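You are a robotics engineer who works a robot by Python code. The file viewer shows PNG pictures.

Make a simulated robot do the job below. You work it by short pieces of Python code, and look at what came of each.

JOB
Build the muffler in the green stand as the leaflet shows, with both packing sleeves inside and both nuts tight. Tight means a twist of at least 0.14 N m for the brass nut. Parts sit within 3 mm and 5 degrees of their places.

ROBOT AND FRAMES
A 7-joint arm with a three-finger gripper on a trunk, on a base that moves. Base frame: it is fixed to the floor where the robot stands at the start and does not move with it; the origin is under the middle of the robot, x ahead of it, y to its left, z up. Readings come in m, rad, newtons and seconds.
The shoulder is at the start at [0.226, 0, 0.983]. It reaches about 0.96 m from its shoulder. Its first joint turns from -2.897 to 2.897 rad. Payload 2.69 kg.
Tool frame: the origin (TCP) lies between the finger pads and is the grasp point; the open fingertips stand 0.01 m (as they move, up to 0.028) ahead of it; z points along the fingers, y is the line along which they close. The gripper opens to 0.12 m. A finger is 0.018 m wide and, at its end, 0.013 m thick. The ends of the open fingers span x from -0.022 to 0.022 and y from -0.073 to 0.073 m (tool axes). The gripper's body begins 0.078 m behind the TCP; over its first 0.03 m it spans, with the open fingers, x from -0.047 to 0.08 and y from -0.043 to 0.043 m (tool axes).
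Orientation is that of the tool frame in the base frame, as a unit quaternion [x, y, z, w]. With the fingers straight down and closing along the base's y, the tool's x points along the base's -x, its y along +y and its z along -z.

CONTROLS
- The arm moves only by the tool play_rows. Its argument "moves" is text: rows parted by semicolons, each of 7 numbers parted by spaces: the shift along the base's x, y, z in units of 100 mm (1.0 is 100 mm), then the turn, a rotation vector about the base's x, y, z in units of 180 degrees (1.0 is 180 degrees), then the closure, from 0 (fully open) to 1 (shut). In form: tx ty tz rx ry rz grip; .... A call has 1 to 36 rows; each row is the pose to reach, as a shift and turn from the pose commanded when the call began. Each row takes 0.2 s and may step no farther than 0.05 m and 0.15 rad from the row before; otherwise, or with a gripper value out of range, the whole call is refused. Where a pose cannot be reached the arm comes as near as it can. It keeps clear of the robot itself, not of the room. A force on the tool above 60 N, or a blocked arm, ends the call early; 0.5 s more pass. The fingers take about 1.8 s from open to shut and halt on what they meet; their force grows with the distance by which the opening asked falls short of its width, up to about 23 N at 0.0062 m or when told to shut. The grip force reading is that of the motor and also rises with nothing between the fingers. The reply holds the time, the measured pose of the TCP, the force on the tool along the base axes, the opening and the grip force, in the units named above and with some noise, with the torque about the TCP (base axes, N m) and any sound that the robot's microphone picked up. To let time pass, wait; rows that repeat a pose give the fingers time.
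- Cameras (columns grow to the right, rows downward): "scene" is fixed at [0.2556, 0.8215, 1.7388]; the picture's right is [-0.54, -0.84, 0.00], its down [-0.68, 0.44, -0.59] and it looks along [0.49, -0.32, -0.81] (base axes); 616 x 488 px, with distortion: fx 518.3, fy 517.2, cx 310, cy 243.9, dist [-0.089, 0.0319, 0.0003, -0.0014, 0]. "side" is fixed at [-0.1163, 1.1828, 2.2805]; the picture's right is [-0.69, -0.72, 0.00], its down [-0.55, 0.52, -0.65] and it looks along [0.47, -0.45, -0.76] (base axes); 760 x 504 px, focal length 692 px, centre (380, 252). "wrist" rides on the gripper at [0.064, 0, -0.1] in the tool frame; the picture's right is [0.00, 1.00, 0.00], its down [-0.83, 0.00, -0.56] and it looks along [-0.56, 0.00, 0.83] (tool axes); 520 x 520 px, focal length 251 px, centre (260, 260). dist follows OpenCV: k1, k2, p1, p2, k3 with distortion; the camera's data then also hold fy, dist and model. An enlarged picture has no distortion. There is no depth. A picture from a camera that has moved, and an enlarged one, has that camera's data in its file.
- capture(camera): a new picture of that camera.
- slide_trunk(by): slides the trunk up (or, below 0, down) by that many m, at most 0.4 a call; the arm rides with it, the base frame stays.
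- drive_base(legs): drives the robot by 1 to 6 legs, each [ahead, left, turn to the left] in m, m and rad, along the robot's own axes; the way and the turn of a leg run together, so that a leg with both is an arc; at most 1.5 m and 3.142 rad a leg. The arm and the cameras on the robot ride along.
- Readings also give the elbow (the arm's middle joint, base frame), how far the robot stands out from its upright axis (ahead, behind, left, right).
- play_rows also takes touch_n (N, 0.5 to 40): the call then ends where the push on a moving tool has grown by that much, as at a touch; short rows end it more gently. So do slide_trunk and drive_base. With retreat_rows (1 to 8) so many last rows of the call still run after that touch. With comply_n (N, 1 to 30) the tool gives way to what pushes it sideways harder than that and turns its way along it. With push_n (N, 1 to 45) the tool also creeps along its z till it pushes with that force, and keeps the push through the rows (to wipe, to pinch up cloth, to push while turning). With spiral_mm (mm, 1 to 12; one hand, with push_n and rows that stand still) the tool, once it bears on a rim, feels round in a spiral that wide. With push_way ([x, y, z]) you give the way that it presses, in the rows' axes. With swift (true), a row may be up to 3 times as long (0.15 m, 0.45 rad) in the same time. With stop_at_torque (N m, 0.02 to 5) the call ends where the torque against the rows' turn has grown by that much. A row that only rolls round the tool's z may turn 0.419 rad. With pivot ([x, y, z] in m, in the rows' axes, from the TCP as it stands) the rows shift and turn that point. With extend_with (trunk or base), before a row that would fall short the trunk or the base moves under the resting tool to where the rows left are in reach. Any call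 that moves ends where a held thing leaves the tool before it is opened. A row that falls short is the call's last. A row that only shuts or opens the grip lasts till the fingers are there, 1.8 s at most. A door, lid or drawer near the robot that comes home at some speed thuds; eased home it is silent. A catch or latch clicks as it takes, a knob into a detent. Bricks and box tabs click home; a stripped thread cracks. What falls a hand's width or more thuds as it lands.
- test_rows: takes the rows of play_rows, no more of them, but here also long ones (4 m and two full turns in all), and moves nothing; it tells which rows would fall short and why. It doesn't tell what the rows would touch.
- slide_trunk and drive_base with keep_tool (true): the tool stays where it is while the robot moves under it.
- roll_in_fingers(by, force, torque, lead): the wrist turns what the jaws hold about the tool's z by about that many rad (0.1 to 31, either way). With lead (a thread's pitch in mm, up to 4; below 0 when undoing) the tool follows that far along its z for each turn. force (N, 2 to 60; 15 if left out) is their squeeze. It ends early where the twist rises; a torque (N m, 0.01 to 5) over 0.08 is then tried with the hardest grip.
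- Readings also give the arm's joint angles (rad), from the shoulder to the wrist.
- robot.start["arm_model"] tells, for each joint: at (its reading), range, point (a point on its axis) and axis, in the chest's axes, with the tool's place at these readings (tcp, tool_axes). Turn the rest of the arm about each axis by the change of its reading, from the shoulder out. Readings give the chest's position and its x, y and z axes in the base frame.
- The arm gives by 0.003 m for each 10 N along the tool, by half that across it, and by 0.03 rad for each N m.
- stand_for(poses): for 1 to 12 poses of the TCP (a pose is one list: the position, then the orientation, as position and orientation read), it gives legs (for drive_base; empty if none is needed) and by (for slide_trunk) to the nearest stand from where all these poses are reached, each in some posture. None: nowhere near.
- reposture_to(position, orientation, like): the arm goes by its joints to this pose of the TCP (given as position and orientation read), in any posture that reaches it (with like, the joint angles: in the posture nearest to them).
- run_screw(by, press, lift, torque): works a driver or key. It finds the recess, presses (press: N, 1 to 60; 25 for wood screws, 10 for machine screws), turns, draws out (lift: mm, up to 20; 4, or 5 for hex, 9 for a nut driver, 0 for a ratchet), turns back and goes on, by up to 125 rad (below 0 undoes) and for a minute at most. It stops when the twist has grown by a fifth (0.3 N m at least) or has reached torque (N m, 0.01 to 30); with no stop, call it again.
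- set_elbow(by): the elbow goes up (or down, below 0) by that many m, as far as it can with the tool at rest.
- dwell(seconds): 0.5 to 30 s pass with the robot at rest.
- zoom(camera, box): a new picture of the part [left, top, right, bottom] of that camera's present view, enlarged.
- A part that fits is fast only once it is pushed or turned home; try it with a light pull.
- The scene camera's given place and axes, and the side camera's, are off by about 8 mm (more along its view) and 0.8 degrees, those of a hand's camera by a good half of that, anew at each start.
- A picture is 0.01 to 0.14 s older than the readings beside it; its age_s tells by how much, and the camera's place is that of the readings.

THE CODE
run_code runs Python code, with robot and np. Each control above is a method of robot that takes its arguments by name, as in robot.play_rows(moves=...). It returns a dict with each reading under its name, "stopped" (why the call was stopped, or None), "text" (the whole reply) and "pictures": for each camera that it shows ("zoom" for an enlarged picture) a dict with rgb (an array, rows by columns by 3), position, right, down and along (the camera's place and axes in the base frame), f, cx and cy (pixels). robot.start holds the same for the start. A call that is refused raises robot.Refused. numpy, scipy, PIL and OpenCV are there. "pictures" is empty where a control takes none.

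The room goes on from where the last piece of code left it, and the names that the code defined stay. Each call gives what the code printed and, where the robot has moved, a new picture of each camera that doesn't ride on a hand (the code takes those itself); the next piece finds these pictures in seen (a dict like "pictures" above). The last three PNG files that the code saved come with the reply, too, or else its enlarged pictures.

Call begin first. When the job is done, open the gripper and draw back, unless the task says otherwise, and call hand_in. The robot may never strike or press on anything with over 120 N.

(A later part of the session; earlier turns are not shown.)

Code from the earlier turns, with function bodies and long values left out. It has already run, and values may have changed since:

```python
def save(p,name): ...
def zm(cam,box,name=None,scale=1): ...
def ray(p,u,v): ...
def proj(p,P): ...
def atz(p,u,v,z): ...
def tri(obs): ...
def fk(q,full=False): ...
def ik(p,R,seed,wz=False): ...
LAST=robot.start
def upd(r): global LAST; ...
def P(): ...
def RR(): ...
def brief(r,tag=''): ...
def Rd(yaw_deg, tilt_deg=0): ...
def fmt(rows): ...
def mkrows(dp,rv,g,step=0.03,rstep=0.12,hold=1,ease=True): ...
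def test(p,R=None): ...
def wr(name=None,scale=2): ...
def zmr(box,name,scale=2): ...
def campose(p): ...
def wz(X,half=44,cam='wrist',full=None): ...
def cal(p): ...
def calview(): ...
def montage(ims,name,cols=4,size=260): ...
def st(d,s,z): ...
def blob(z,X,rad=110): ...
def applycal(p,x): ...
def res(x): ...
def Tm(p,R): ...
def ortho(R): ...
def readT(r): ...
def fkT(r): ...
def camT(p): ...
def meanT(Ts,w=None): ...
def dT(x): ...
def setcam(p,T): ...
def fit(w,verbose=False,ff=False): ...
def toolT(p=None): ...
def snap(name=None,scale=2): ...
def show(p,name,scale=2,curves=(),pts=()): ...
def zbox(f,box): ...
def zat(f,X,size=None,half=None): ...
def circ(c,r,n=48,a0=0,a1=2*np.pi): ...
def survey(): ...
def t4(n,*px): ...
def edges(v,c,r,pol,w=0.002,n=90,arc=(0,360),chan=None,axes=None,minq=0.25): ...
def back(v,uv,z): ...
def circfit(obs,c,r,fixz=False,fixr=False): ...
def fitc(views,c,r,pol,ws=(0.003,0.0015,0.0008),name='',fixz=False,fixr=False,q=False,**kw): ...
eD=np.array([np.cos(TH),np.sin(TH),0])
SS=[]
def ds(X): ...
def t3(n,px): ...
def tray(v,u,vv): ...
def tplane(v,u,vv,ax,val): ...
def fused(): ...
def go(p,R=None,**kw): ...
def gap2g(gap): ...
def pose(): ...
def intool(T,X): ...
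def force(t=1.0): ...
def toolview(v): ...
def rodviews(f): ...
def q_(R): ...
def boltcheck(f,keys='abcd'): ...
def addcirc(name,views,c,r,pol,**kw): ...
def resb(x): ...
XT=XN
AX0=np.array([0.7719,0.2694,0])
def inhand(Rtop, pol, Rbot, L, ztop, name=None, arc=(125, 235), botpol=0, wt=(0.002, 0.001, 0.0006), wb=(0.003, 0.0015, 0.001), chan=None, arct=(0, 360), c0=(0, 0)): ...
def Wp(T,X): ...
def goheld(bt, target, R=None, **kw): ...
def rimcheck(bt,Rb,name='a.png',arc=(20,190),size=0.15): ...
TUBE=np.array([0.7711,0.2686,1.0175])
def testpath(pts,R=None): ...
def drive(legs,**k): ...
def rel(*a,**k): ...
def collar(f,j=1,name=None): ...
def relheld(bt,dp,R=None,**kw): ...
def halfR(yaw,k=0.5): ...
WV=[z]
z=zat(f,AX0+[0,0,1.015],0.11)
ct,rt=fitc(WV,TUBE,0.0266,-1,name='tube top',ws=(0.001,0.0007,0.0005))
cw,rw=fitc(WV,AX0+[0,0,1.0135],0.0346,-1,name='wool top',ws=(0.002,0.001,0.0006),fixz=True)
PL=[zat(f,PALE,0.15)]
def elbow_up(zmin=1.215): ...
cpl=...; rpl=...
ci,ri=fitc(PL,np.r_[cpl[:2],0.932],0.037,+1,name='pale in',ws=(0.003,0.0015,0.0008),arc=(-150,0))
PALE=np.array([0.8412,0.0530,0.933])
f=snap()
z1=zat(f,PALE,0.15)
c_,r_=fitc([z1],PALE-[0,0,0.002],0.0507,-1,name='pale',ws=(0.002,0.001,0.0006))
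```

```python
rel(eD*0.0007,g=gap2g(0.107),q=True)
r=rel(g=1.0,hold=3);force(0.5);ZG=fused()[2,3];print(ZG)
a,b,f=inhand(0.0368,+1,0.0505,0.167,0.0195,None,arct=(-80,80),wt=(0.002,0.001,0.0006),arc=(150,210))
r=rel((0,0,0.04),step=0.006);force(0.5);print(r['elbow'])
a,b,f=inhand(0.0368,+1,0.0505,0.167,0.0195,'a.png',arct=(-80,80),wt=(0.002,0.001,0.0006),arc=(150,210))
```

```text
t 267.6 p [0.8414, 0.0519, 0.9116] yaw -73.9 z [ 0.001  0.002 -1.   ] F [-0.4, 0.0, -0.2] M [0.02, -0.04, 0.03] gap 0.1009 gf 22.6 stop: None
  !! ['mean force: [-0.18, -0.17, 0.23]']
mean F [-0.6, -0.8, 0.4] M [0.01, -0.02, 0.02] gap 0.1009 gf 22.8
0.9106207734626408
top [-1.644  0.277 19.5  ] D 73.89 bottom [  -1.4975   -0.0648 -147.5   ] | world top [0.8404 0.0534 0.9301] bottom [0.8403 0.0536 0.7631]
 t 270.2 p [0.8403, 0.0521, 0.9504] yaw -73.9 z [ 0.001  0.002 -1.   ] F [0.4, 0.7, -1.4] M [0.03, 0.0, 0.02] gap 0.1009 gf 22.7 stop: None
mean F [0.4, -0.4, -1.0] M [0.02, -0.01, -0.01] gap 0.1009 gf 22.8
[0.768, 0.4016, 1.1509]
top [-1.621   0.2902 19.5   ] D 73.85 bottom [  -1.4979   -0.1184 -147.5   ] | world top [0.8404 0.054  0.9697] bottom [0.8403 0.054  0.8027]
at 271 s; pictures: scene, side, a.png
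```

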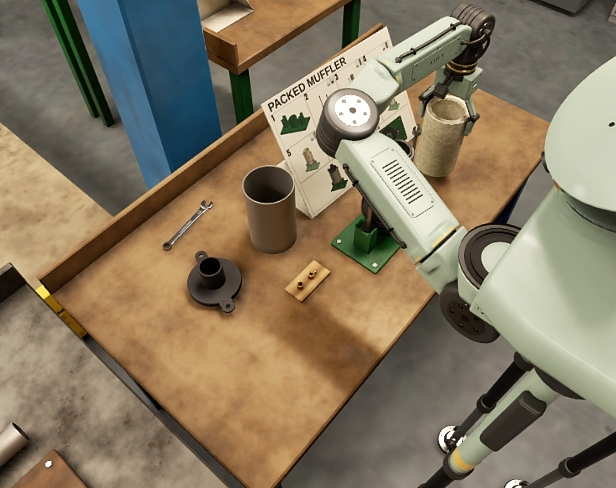

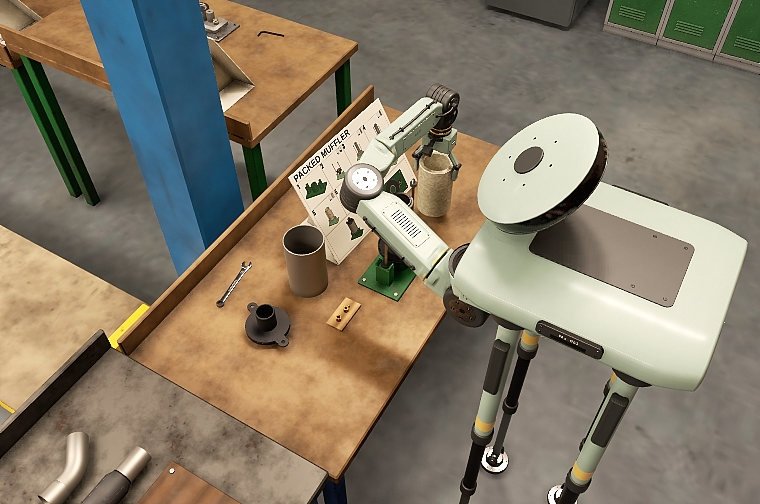

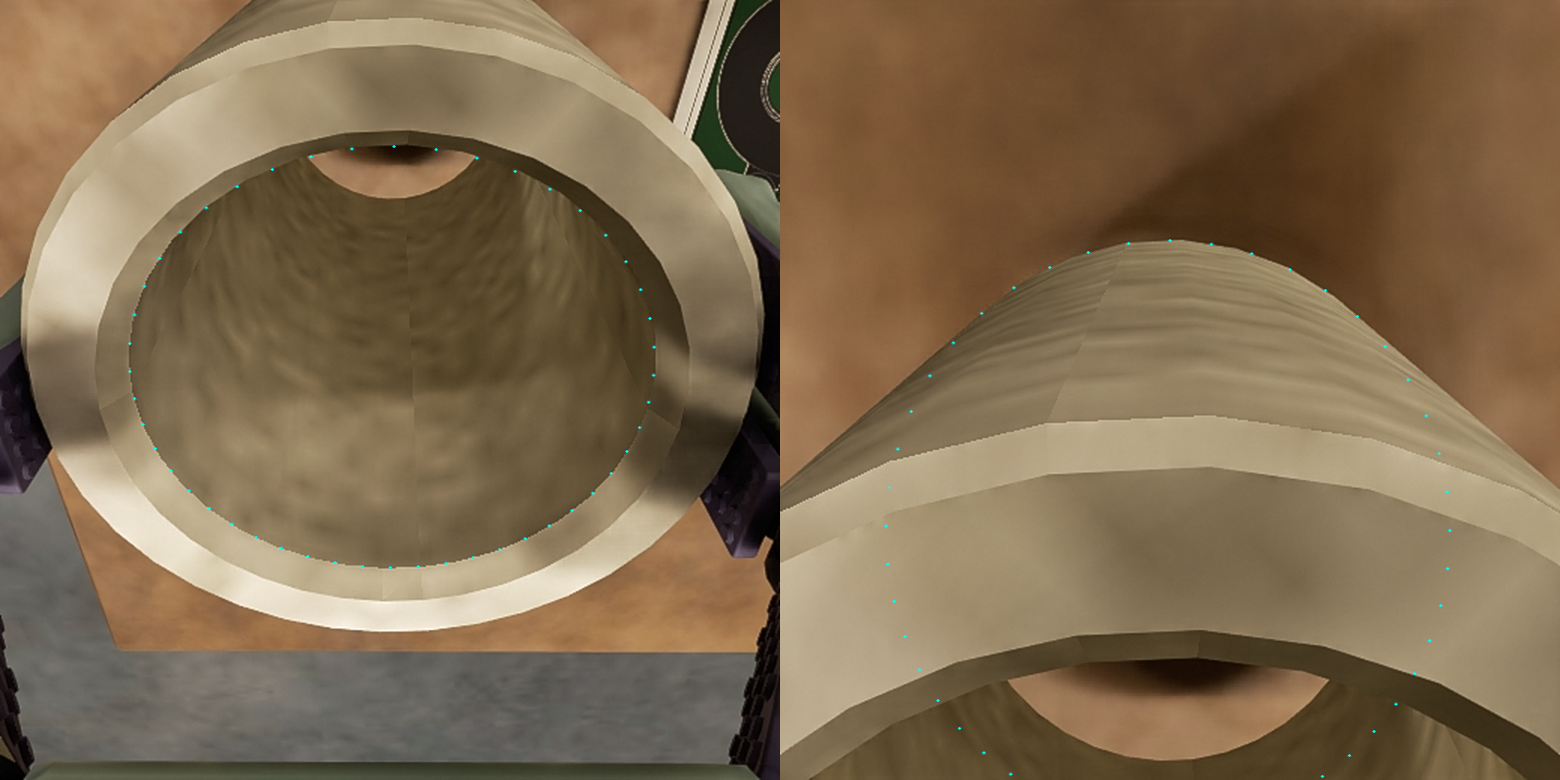

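```python
bt=np.array([-0.0014,0.0,-0.151])
print(ds(P()))
testpath([np.r_[P()[:2],1.10],st(-0.11,-0.2,1.13),st(-0.11,0,1.15),st(-0.11,0,1.18),st(0,0,1.18)],Rd(-74))
go(np.r_[P()[:2],1.10],None,step=0.015,q=True)
go(st(-0.11,-0.2,1.13),None,step=0.015,q=True)
go(st(-0.11,0,1.15),None,step=0.015,q=True)
go(st(-0.11,0,1.18),halfR(-74),step=0.012);T=pose();print(Wp(T,bt))
f=snap();z=zat(f,TUBE,0.1);ct,rt=fitc([z],[0.7714,0.269,1.0175],0.0268,-1,name='tube top',ws=(0.0015,0.001,0.0006))
cw,rw=fitc([z],[0.7715,0.2696,1.0138],0.0346,-1,name='wool top',ws=(0.0015,0.001,0.0006))
cc=collar(f);REL=cw-cc;print(REL)
show(z,'a.png',1.5,[circ(ct,rt),circ(cw,rw)])
```

```text
[ 0.0056 -0.2275  0.9503]
23 every row is in reach
 t 281.2 p [0.6678, 0.2388, 1.1804] yaw -73.9 z [ 0.001  0.002 -1.   ] F [-0.3, 1.0, -1.3] M [0.01, 0.01, 0.0] gap 0.1009 gf 22.9 stop: None
fused [0.6671 0.239  1.1799] yaw -73.91 z [ 0.0011  0.0025 -1.    ] elbow [0.6651, 0.5545, 1.2335]
[0.6669 0.2408 1.0289]
tube top c [0.7717 0.2687 1.0175] D 53.4 e 0.05 [([0.7717, 0.2687], 53.4, 0.05, 57)]
wool top c [0.7723 0.27   1.0138] D 69.0 e 0.05 [([0.7723, 0.27], 69.0, 0.05, 51)]
collar [0.7519 0.3399 1.0178] D 19.03
[ 0.0205 -0.0699 -0.004 ]
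at 281 s; pictures: scene, side, a.png
```

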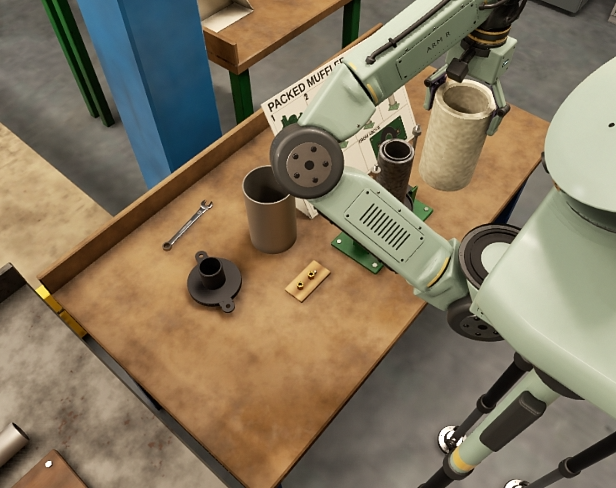

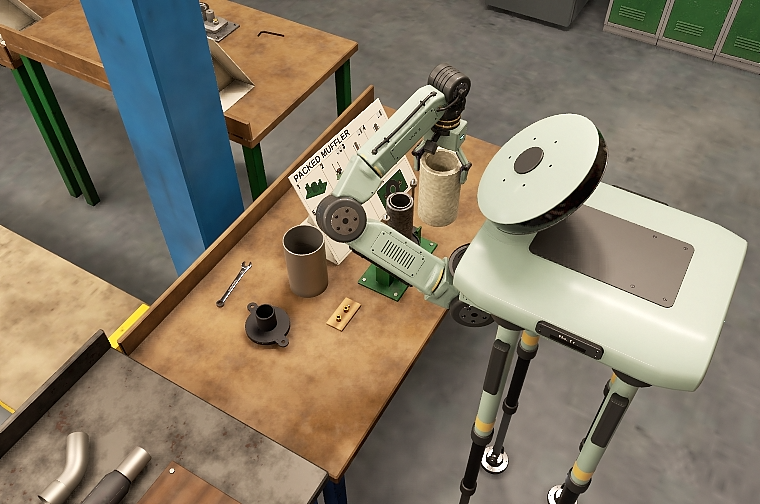

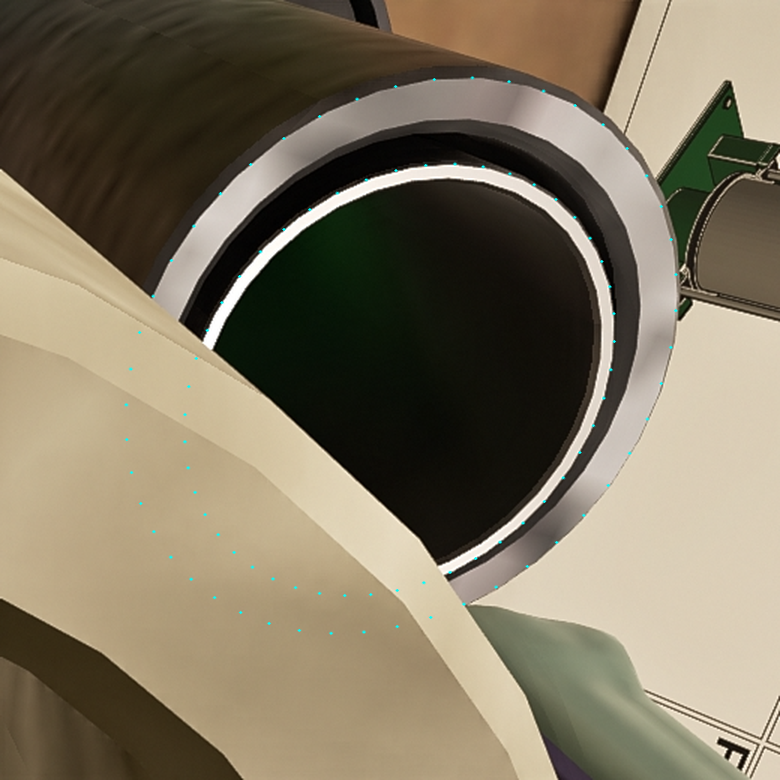

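```python
r=goheld(bt,[0.7715,0.2697,1.028],None,step=0.008,touch_n=3);T=pose()
def centre(bt,REL,tol=0.0007,dz=0):
    for i in range(3):
        f=snap();cc=collar(f);e=Wp(f['T'],bt)-(cc+REL);print('bottom - target (mm)',e*1000)
        if np.linalg.norm(e[:2])<tol: break
        if i<2: rel((-e[0],-e[1],dz),q=True)
    return e
e=centre(bt,REL)
if np.linalg.norm(e[:2])<0.0015 and not r['stopped']:
    r=rel((0,0,-0.034),step=0.002,touch_n=3,ease=False);T=pose();print(Wp(T,bt));force(0.6)
    f=snap();cc=collar(f);e=Wp(f['T'],bt)-(cc+REL);print('bottom - target (mm)',e*1000)
zm('scene',[350,50,470,220],'a.png',1.5)
```

```text
t 286.2 p [0.7717, 0.267, 1.1791] yaw -73.9 z [ 0.001  0.002 -1.   ] F [0.0, 0.5, -1.2] M [0.0, 0.03, -0.02] gap 0.1009 gf 22.6 stop: None
fused [0.7712 0.2674 1.1787] yaw -73.89 z [ 0.0013  0.0019 -1.    ] elbow [0.6549, 0.5633, 1.2403]
collar [0.7515 0.3399 1.0178] D 18.93
bottom - target (mm) [-0.9204 -0.9814 13.949 ]
collar [0.751  0.3406 1.0178] D 19.05
bottom - target (mm) [-0.1283 -0.3215 14.0203]
 t 290.5 p [0.7733, 0.2686, 1.1446] yaw -73.9 z [ 0.001  0.002 -1.   ] F [-0.2, -1.2, -1.4] M [0.02, 0.03, 0.02] gap 0.1009 gf 22.6 stop: None
fused [0.7733 0.2687 1.1445] yaw -73.87 z [ 0.0007  0.0019 -1.    ] elbow [0.6611, 0.5763, 1.2226]
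[0.773  0.2703 0.9935]
mean F [0.1, 0.4, -0.8] M [0.03, -0.03, -0.01] gap 0.1009 gf 22.8
collar [0.751  0.3401 1.0178] D 19.01
bottom - target (mm) [  1.5356   0.1797 -20.0472]
at 291 s; pictures: scene, side, a.png
```

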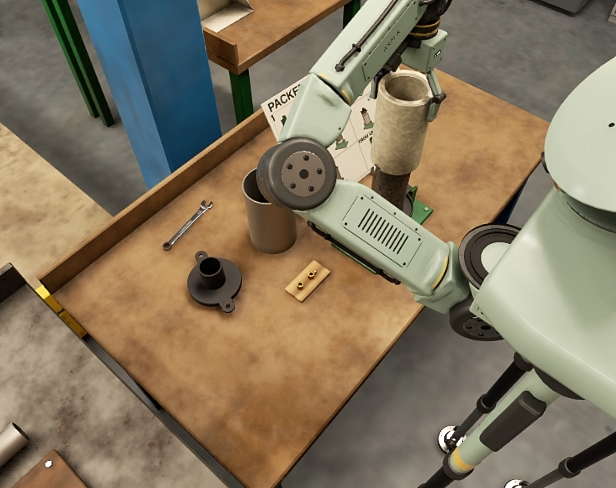

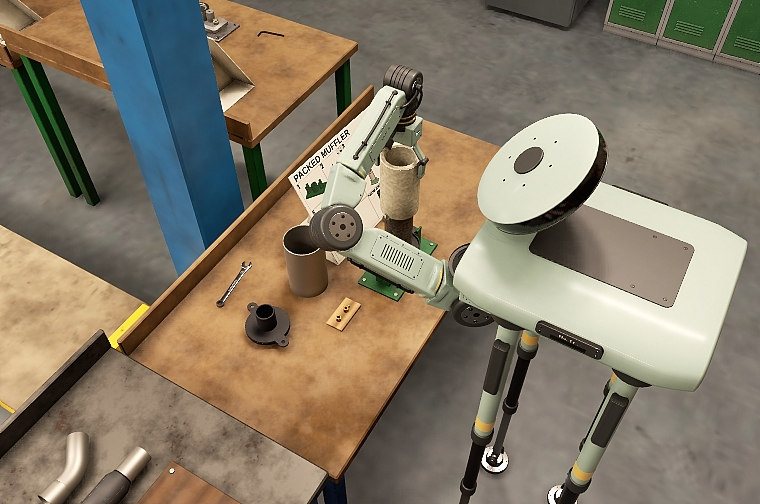

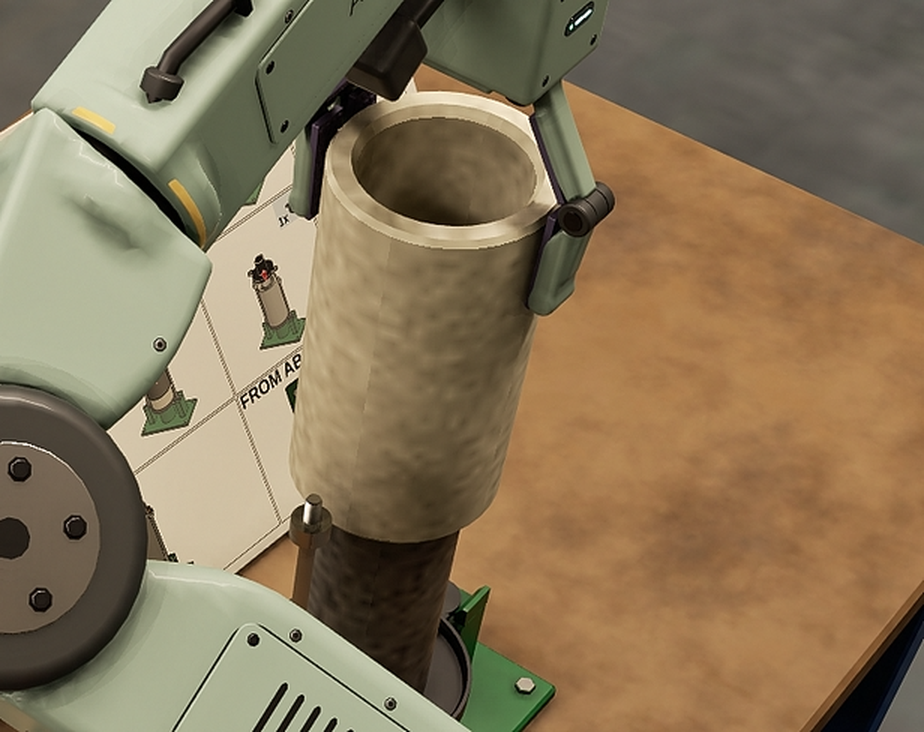

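```python
for zz in (0.945,0.895,0.853):
    r=goheld(bt,[0.7718,0.2695,zz],None,step=0.004,touch_n=4);T=pose();print(Wp(T,bt))
    if r['stopped']: break
f=snap();collar(f,name='b.png')
e=rimcheck(bt,0.05075,arc=(70,142),size=0.17)
```

```text
t 294.5 p [0.7705, 0.2682, 1.0948] yaw -73.9 z [ 0.001  0.002 -1.   ] F [0.1, 0.0, -1.4] M [0.03, 0.03, -0.02] gap 0.1009 gf 22.8 stop: None
fused [0.7712 0.2679 1.095 ] yaw -73.86 z [ 0.0006  0.002  -1.    ] elbow [0.6664, 0.5866, 1.2004]
[0.7709 0.2696 0.944 ]
 t 297.9 p [0.771, 0.2686, 1.0465] yaw -73.9 z [ 0.001  0.002 -1.   ] F [0.8, 0.5, -0.6] M [0.04, -0.01, 0.0] gap 0.1009 gf 23.1 stop: None
fused [0.7712 0.268  1.0465] yaw -73.88 z [ 0.0013  0.0029 -1.    ] elbow [0.6677, 0.6, 1.178]
[0.771  0.2698 0.8955]
 t 301.0 p [0.7729, 0.2673, 1.0051] yaw -73.9 z [ 0.001  0.002 -1.   ] F [-0.5, -0.7, -1.3] M [0.0, -0.01, -0.03] gap 0.1009 gf 22.8 stop: None
fused [0.7725 0.2673 1.0047] yaw -73.89 z [ 0.0015  0.0016 -1.    ] elbow [0.6724, 0.605, 1.1585]
[0.7723 0.2689 0.8537]
collar [0.7513 0.3398 1.0178] D 19.20
rim c [0.7725 0.2691 0.8465] D 112.6 e 0.03 [([0.7725, 0.2691], 112.6, 0.03, 90)]
bottom [0.7723 0.2689 0.8537] bottom - rim centre (mm) [-0.1537 -0.256   7.2166]
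at 301 s; pictures: scene, side, b.png, a.png
```

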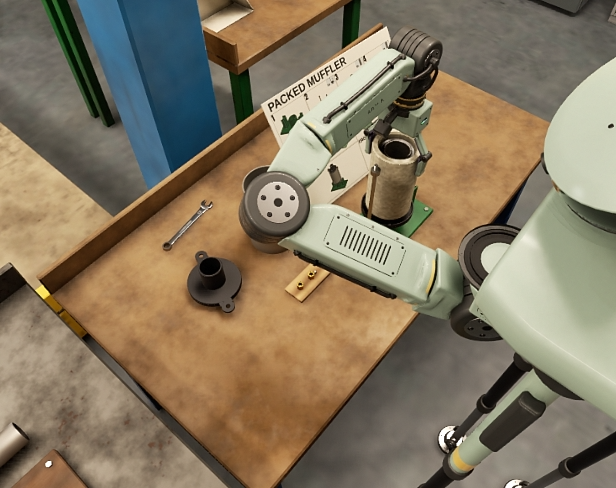

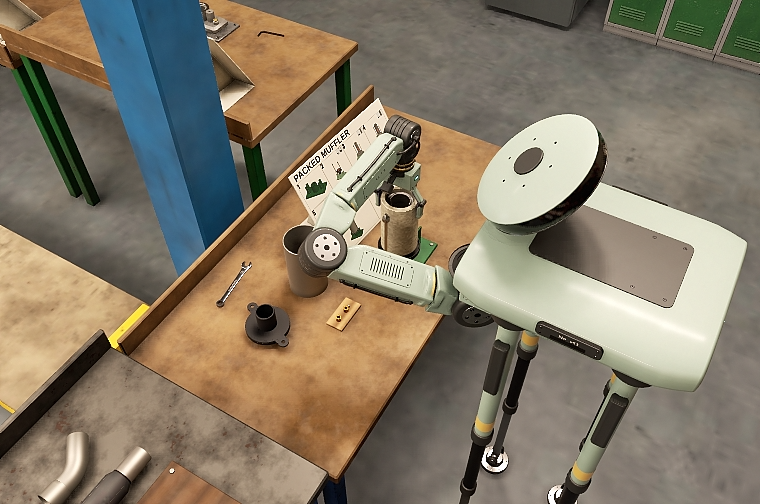

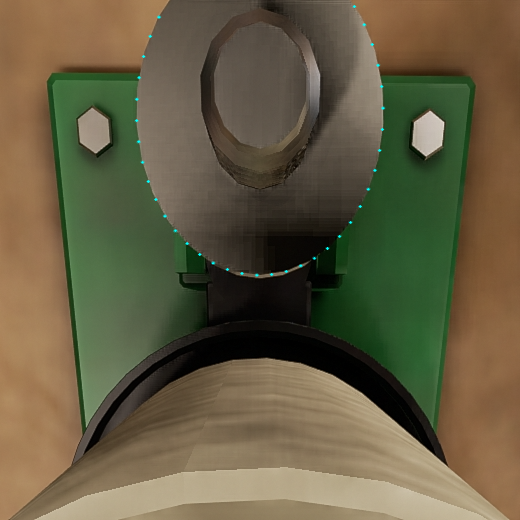

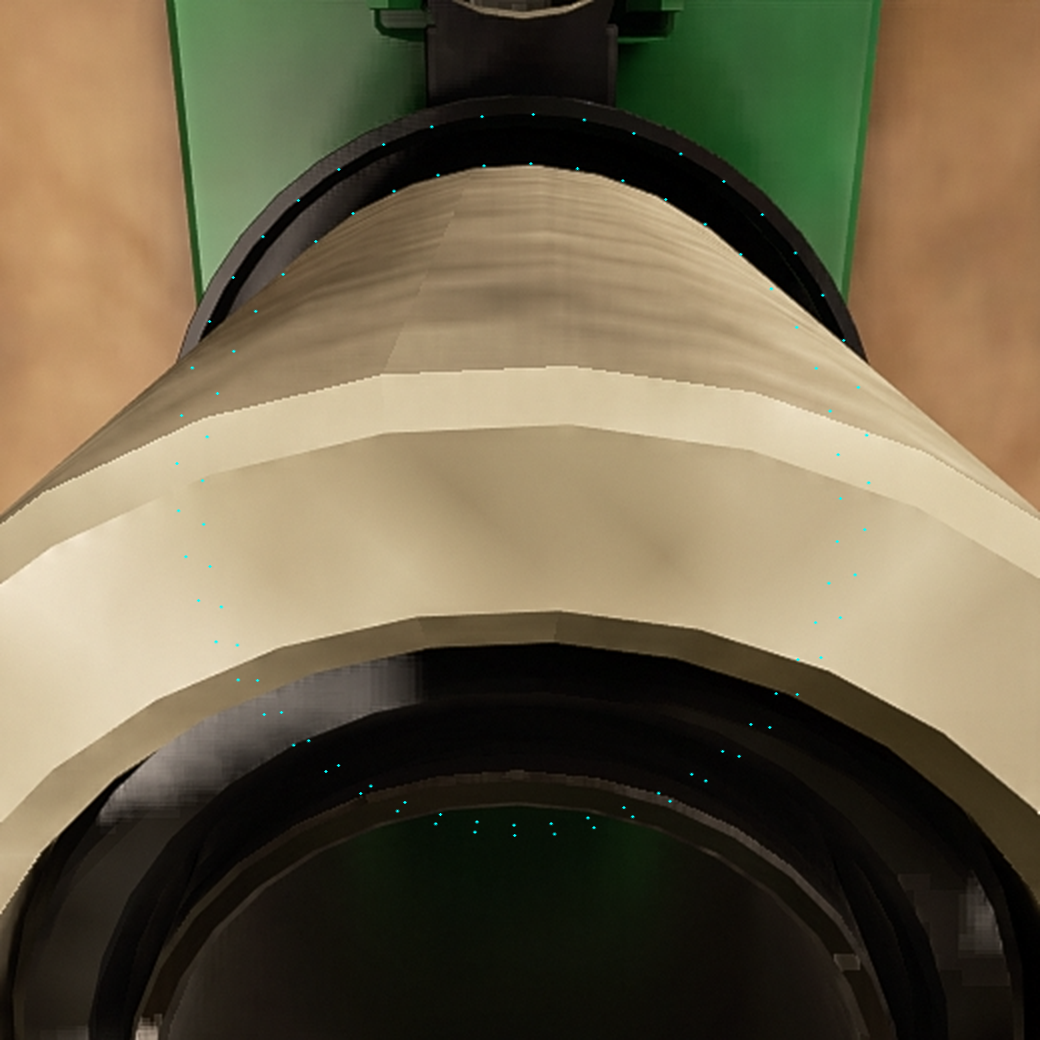

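```python
r=rel((0,0,-0.02),step=0.002,touch_n=4,ease=False);T=pose();print(Wp(T,bt));force(0.6)
e=rimcheck(bt,0.05075,arc=(70,142),size=0.17)
if abs(Wp(T,bt)[2]-0.8395)<0.002:
    rel(g=0.0,hold=2)
    rel((0,0,0.06),step=0.008,touch_n=4,q=True)
    f=snap();PV=[zat(f,AX0+[0,0,1.013],0.15)]
    go(st(0,0,1.12),None,q=True);f=snap();PV.append(zat(f,AX0+[0,0,1.013],0.15));cc=collar(f)
    ct,rt=fitc(PV,[0.7714,0.269,1.0175],0.0266,-1,name='tube top',ws=(0.001,0.0007,0.0005),fixz=True)
    cw,rw=fitc(PV,[0.7715,0.2696,1.0138],0.0346,-1,name='wool top',ws=(0.001,0.0007,0.0005),fixz=True)
    cpl,rpl=fitc(PV,AX0+[0,0,1.0105],0.0507,-1,name='pale',ws=(0.002,0.001,0.0006),fixz=True)
    show(PV[1],'b.png',2,[circ(ct,rt),circ(cw,rw),circ(cpl,rpl)])
```

```text
t 303.4 p [0.7732, 0.2663, 0.9911] yaw -73.9 z [ 0.001  0.002 -1.   ] F [1.1, 0.0, -0.7] M [-0.02, 0.01, 0.02] gap 0.1009 gf 22.6 stop: stopped in row 9: the force on the tool changed by as much as was asked; the commanded pose now lies on the row's line, as far along as the tool got
fused [0.7727 0.2666 0.9907] yaw -73.88 z [ 0.0015  0.0012 -1.    ] elbow [0.6747, 0.606, 1.156]
[0.7725 0.2681 0.8397]
mean F [0.3, -0.7, -0.7] M [-0.03, -0.03, 0.03] gap 0.1009 gf 22.8
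rim c [0.772  0.2689 0.8465] D 112.7 e 0.05 [([0.772, 0.2689], 112.7, 0.05, 90)]
bottom [0.7725 0.2681 0.8397] bottom - rim centre (mm) [ 0.5093 -0.7471 -6.7748]
 t 304.9 p [0.7732, 0.2663, 0.9911] yaw -73.9 z [ 0.001  0.002 -1.   ] F [-0.5, 0.3, 1.1] M [-0.01, -0.02, -0.02] gap 0.1201 gf 0.0 stop: None
  !! ['mean force: [0.08, 0.21, -0.07]']
collar [0.7505 0.3397 1.0178] D 18.93
tube top c [0.7709 0.2688 1.0175] D 53.6 e 0.19 [([0.7706, 0.2692], 53.6, 0.09, 90), ([0.771, 0.2686], 53.7, 0.07, 90)]
wool top c [0.7713 0.2691 1.0138] D 69.6 e 0.18 [([0.771, 0.2701], 70.5, 0.1, 83), ([0.7714, 0.269], 69.7, 0.08, 90)]
pale c [0.7721 0.2683 1.0105] D 101.4 e 0.09 [([0.7721, 0.2682], 101.6, 0.09, 74), ([0.7721, 0.2683], 101.3, 0.05, 90)]
at 310 s; pictures: scene, side, a.png, b.png
```

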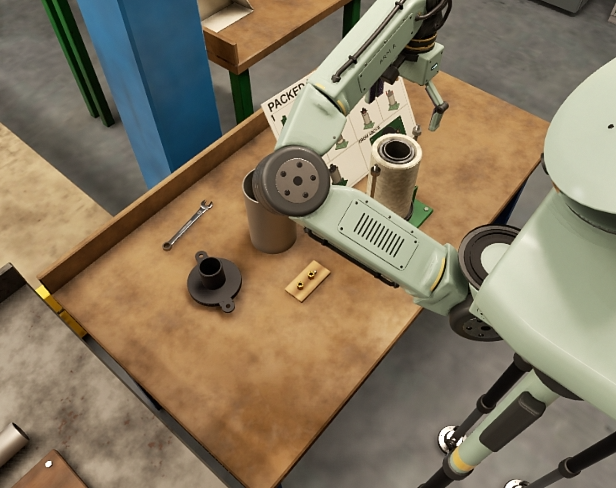

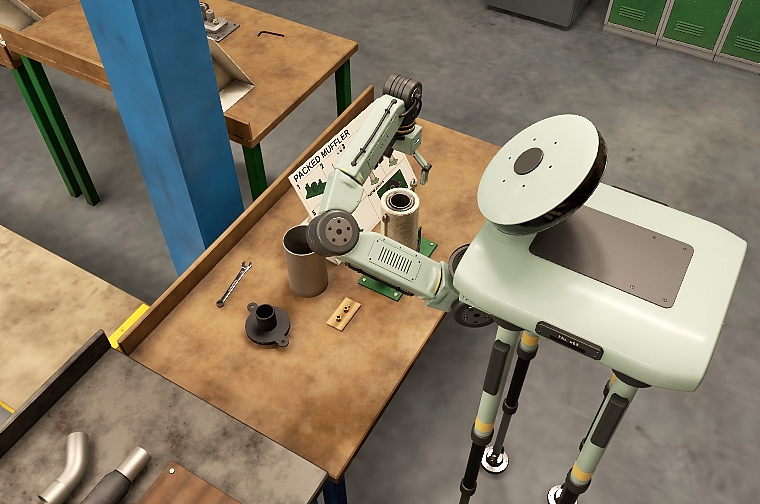

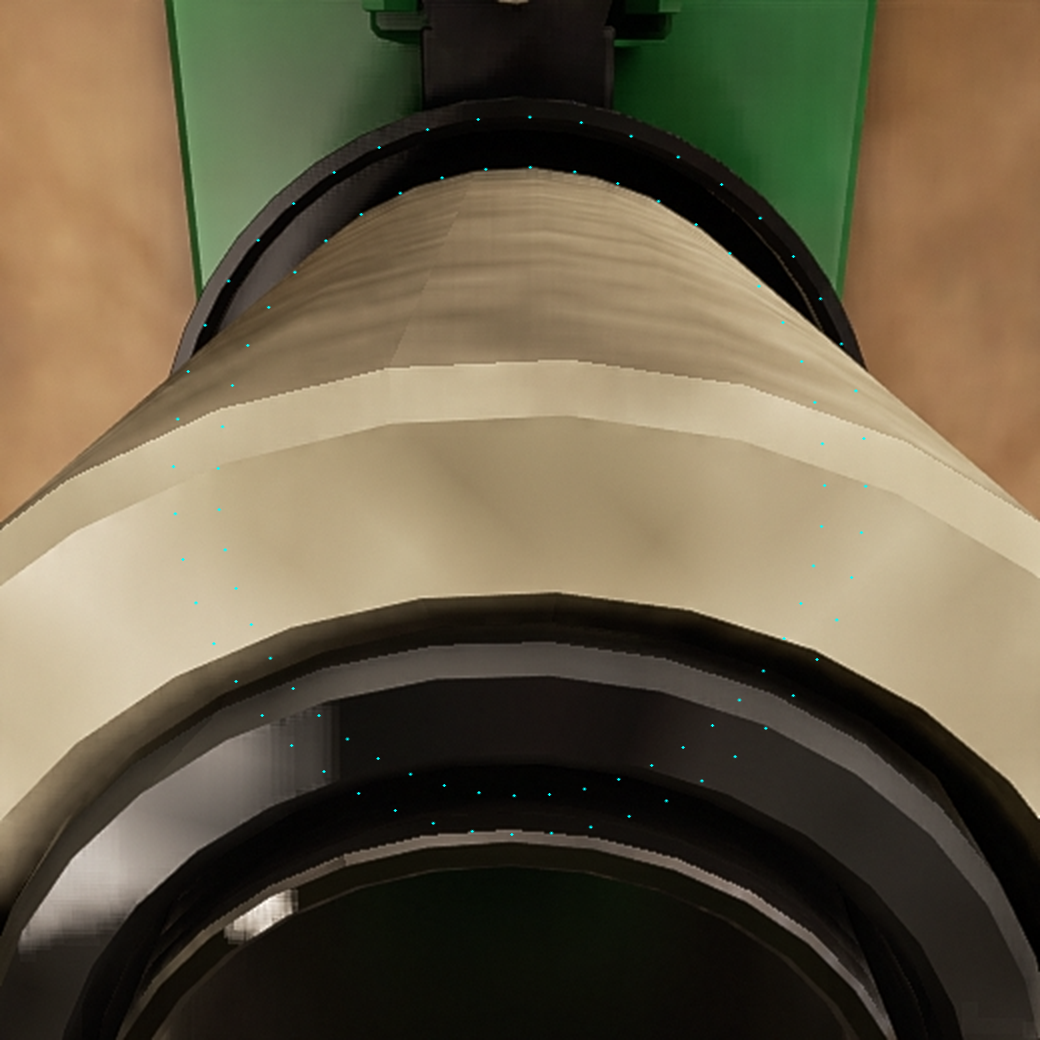

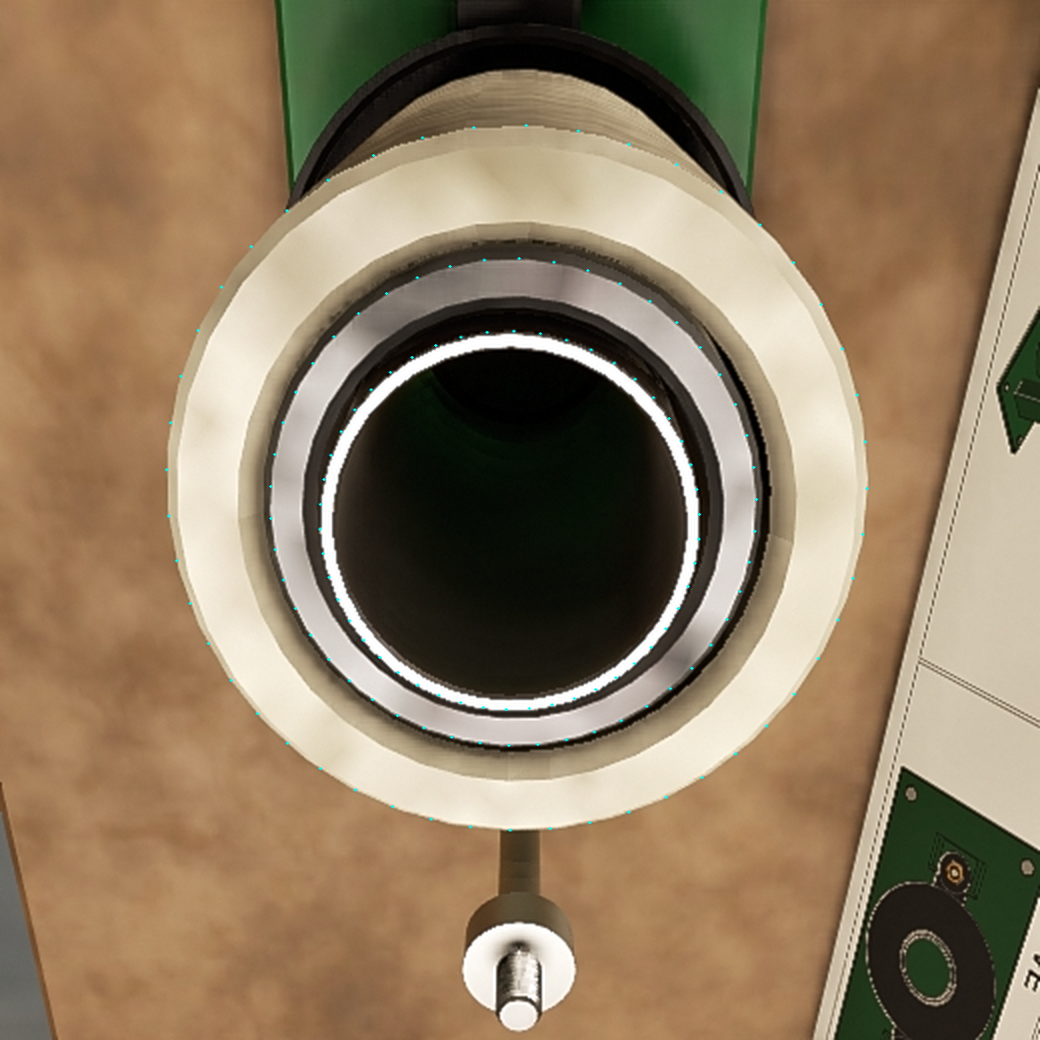

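```python
PALE2=cpl.copy();REL=cpl-cc;print(REL)
SHELL=np.array([0.8988,0.4975,0.939])
go(SHELL+[-0.02,0,0.16],Rd(-74),q=True);f=snap();SH=[zat(f,SHELL,0.15)]
go(SHELL+[0,0,0.04],Rd(-74),step=0.012,q=True);pose();f=snap();SH.append(zat(f,SHELL,0.15))
csh,rsh=fitc(SH,SHELL,0.0538,-1,name='shell out',ws=(0.002,0.001,0.0006))
ci,ri=fitc(SH,csh,0.052,+1,name='shell in',ws=(0.001,0.0007,0.0005))
show(SH[-1],'a.png',2,[circ(csh,rsh),circ(ci,ri)]);show(f,'b.png',1.5)
```

```text
[ 0.0216 -0.0714 -0.0073]
fused [0.8986 0.4959 0.979 ] yaw -74.00 z [-0.0026 -0.0031 -1.    ] elbow [0.5957, 0.6793, 1.1287]
shell out c [0.8987 0.4972 0.9399] D 107.8 e 0.11 [([0.8989, 0.497], 108.2, 0.05, 83), ([0.8986, 0.4965], 108.1, 0.08, 72)]
shell in c [0.8987 0.4971 0.94  ] D 103.9 e 0.12 [([0.8988, 0.4972], 104.1, 0.04, 90), ([0.8985, 0.497], 103.8, 0.03, 90)]
at 315 s; pictures: scene, side, a.png, b.png
```

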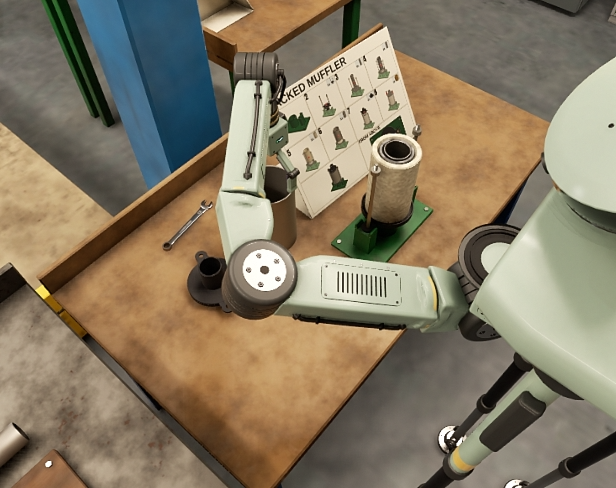

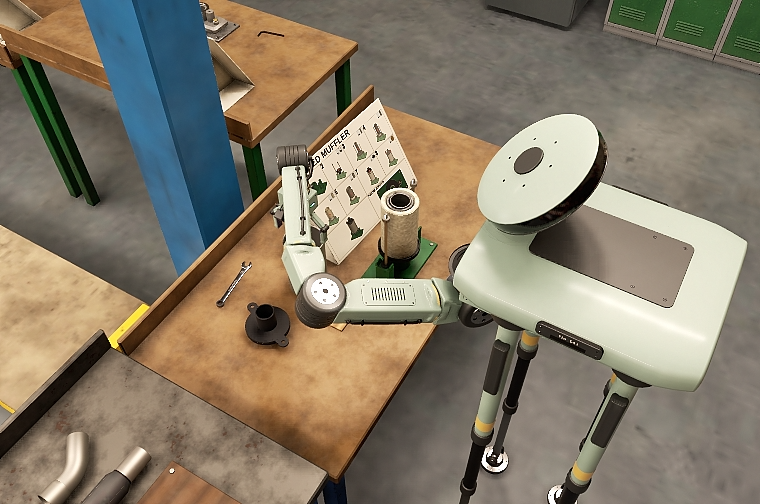

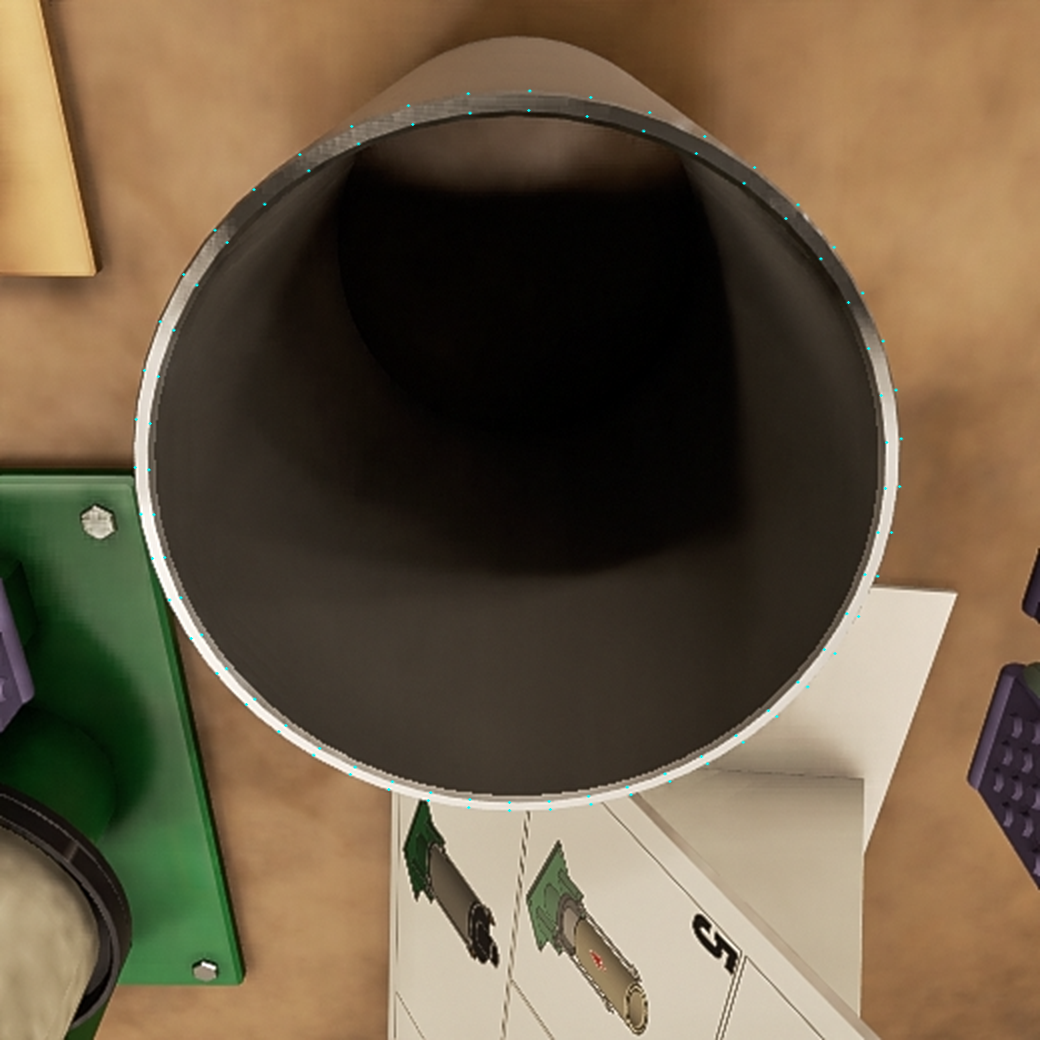

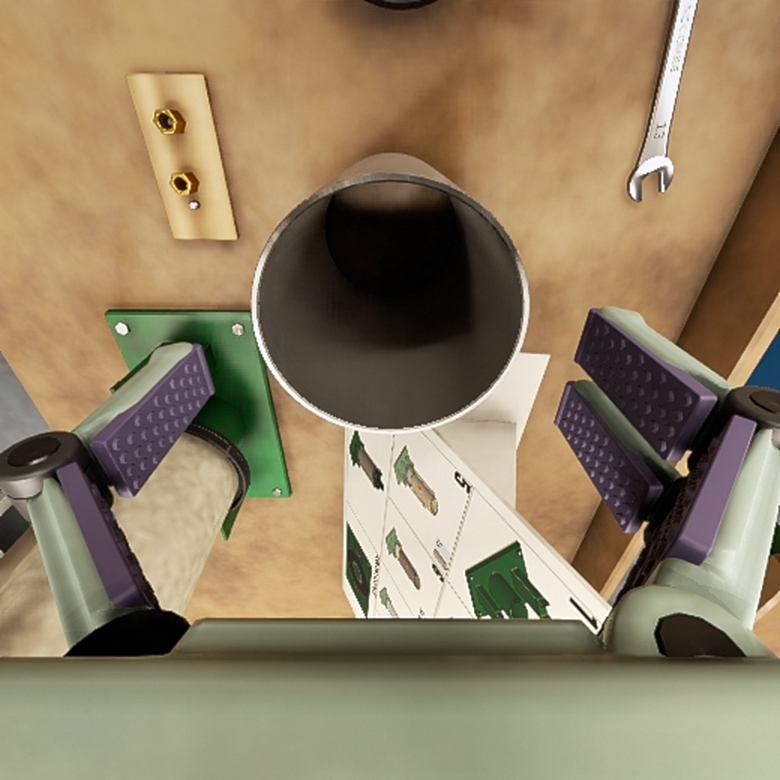

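```python
SHELL=np.array([0.8987,0.4971,0.9395])
r=go(SHELL+[0,0,0.017],halfR(-74),step=0.006,touch_n=3,q=True);pose()
r=go(SHELL+[0,0,-0.026],None,step=0.004,touch_n=3);T=pose()
f=snap();z1=zat(f,SHELL,0.16)
c_,r_=fitc([z1],SHELL,0.052,+1,name='shell',ws=(0.0015,0.001,0.0006),arc=(-170,20));e=intool(f['T'],c_);print(e)
show(z1,'b.png',1.5,[circ(c_,r_)])
if not r['stopped'] and np.hypot(e[0],e[1])<2.5:
    rel(f['T'][:3,:3]@np.r_[e[:2],0]/1000,q=True)
    r=rel(g=1.0,hold=3);force(0.5);ZG=fused()[2,3];print(ZG)
    zt=0.9395-ZG
    a,b,f=inhand(0.052,+1,0.054,0.179,zt,None,arct=(-90,90),wt=(0.0015,0.001,0.0006),arc=(160,200))
    r=rel((0,0,0.04),step=0.006);force(0.5);print(r['elbow'])
    a,b,f=inhand(0.052,+1,0.054,0.179,zt,'a.png',arct=(-90,90),wt=(0.0015,0.001,0.0006),arc=(160,200))
```

```text
fused [0.8987 0.4982 0.9561] yaw -73.93 z [ 0.0025  0.0045 -1.    ] elbow [0.5971, 0.6815, 1.1172]
 t 320.1 p [0.8991, 0.4956, 0.9128] yaw -73.9 z [ 0.001  0.004 -1.   ] F [-0.1, -0.6, -0.5] M [-0.01, 0.01, 0.02] gap 0.1201 gf 0.0 stop: None
fused [0.8983 0.4961 0.9124] yaw -73.98 z [ 0.002   0.0047 -1.    ] elbow [0.593, 0.6884, 1.0925]
shell c [0.8985 0.4986 0.9395] D 102.5 e 0.09 [([0.8985, 0.4986], 102.5, 0.09, 82)]
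[  2.5275   0.9332 -27.0924]
at 320 s; pictures: scene, side, b.png
```

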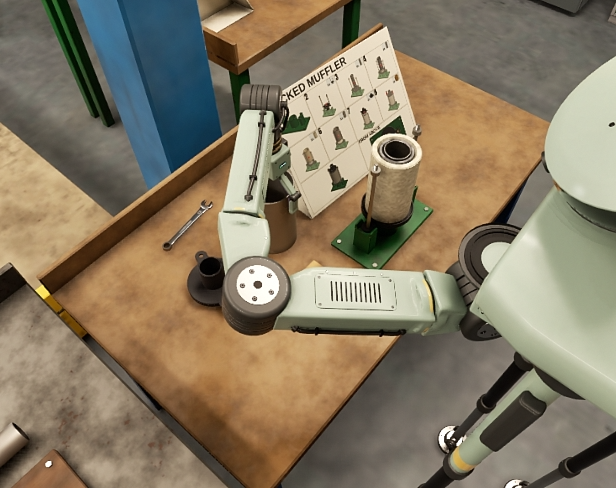

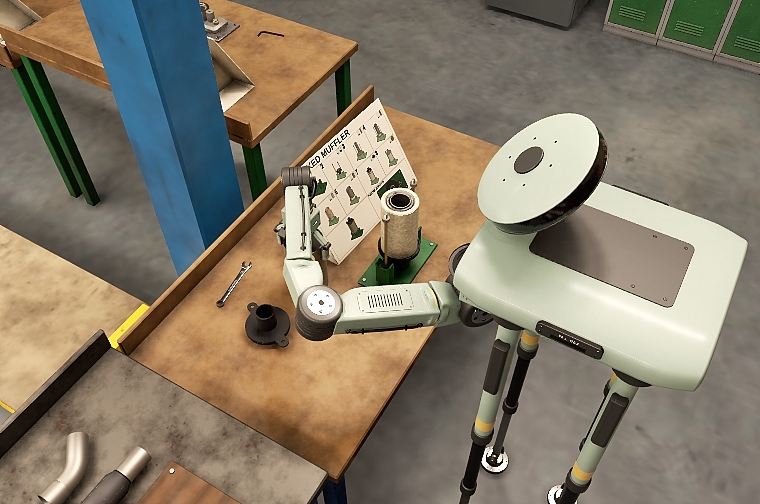

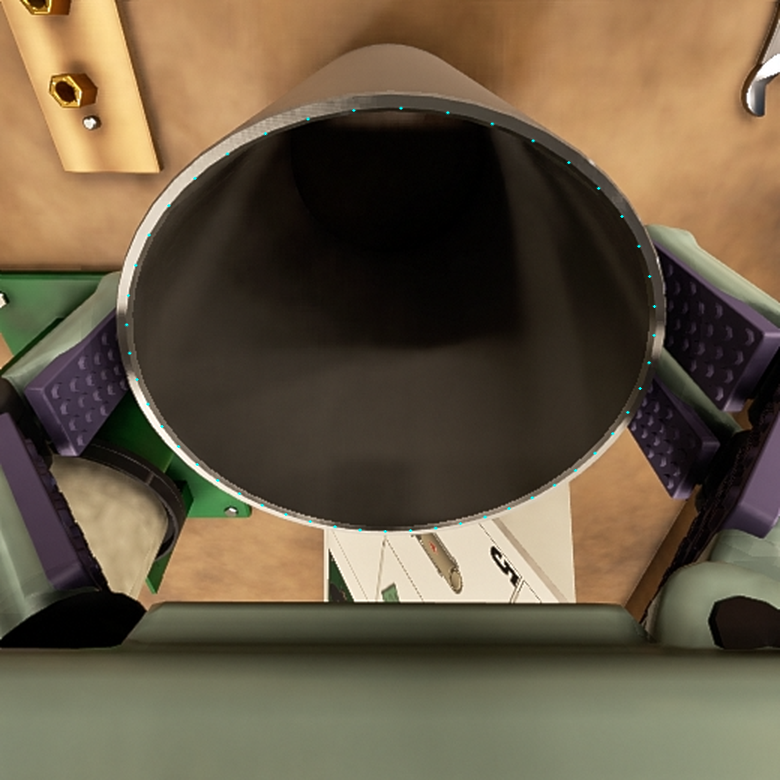

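```python
rel(f['T'][:3,:3]@np.array([0.0015,0.0008,0]),q=True)
r=rel(g=1.0,hold=3);force(0.5);ZG=fused()[2,3];print(ZG)
zt=0.9385-ZG
a,b,f=inhand(0.052,+1,0.054,0.178,zt,None,arct=(-90,90),wt=(0.0015,0.001,0.0006),arc=(160,200))
r=rel((0,0,0.04),step=0.006);force(0.5);print(r['elbow'])
a,b,f=inhand(0.052,+1,0.054,0.178,zt,'a.png',arct=(-90,90),wt=(0.0015,0.001,0.0006),arc=(160,200))
```

```text
t 322.0 p [0.8981, 0.4972, 0.9127] yaw -73.9 z [-0.     0.003 -1.   ] F [0.3, -1.4, 0.6] M [0.13, -0.22, 0.0] gap 0.1084 gf 23.1 stop: None
  !! ['mean force: [-0.34, -0.28, 0.38]']
mean F [-0.4, -0.2, 1.0] M [-0.08, 0.08, 0.0] gap 0.1084 gf 23.1
0.9130230202431037
top [-1.4194 -0.3294 25.477 ] D 103.60 bottom [   0.2201    0.0581 -152.523 ] | world top [0.8975 0.4987 0.9385] bottom [0.8983 0.4978 0.7605]
 t 324.6 p [0.8996, 0.497, 0.9536] yaw -73.9 z [-0.     0.003 -1.   ] F [1.1, -0.1, -5.2] M [-0.03, 0.0, -0.01] gap 0.1084 gf 22.3 stop: None
mean F [0.1, 0.6, -5.0] M [0.0, 0.0, 0.04] gap 0.1084 gf 22.7
[0.5971, 0.6811, 1.1159]
top [-1.4092 -0.3552 25.477 ] D 103.64 bottom [   0.2497   -0.0523 -152.523 ] | world top [0.8982 0.4989 0.9786] bottom [0.8988 0.4979 0.8006]
at 325 s; pictures: scene, side, a.png
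```

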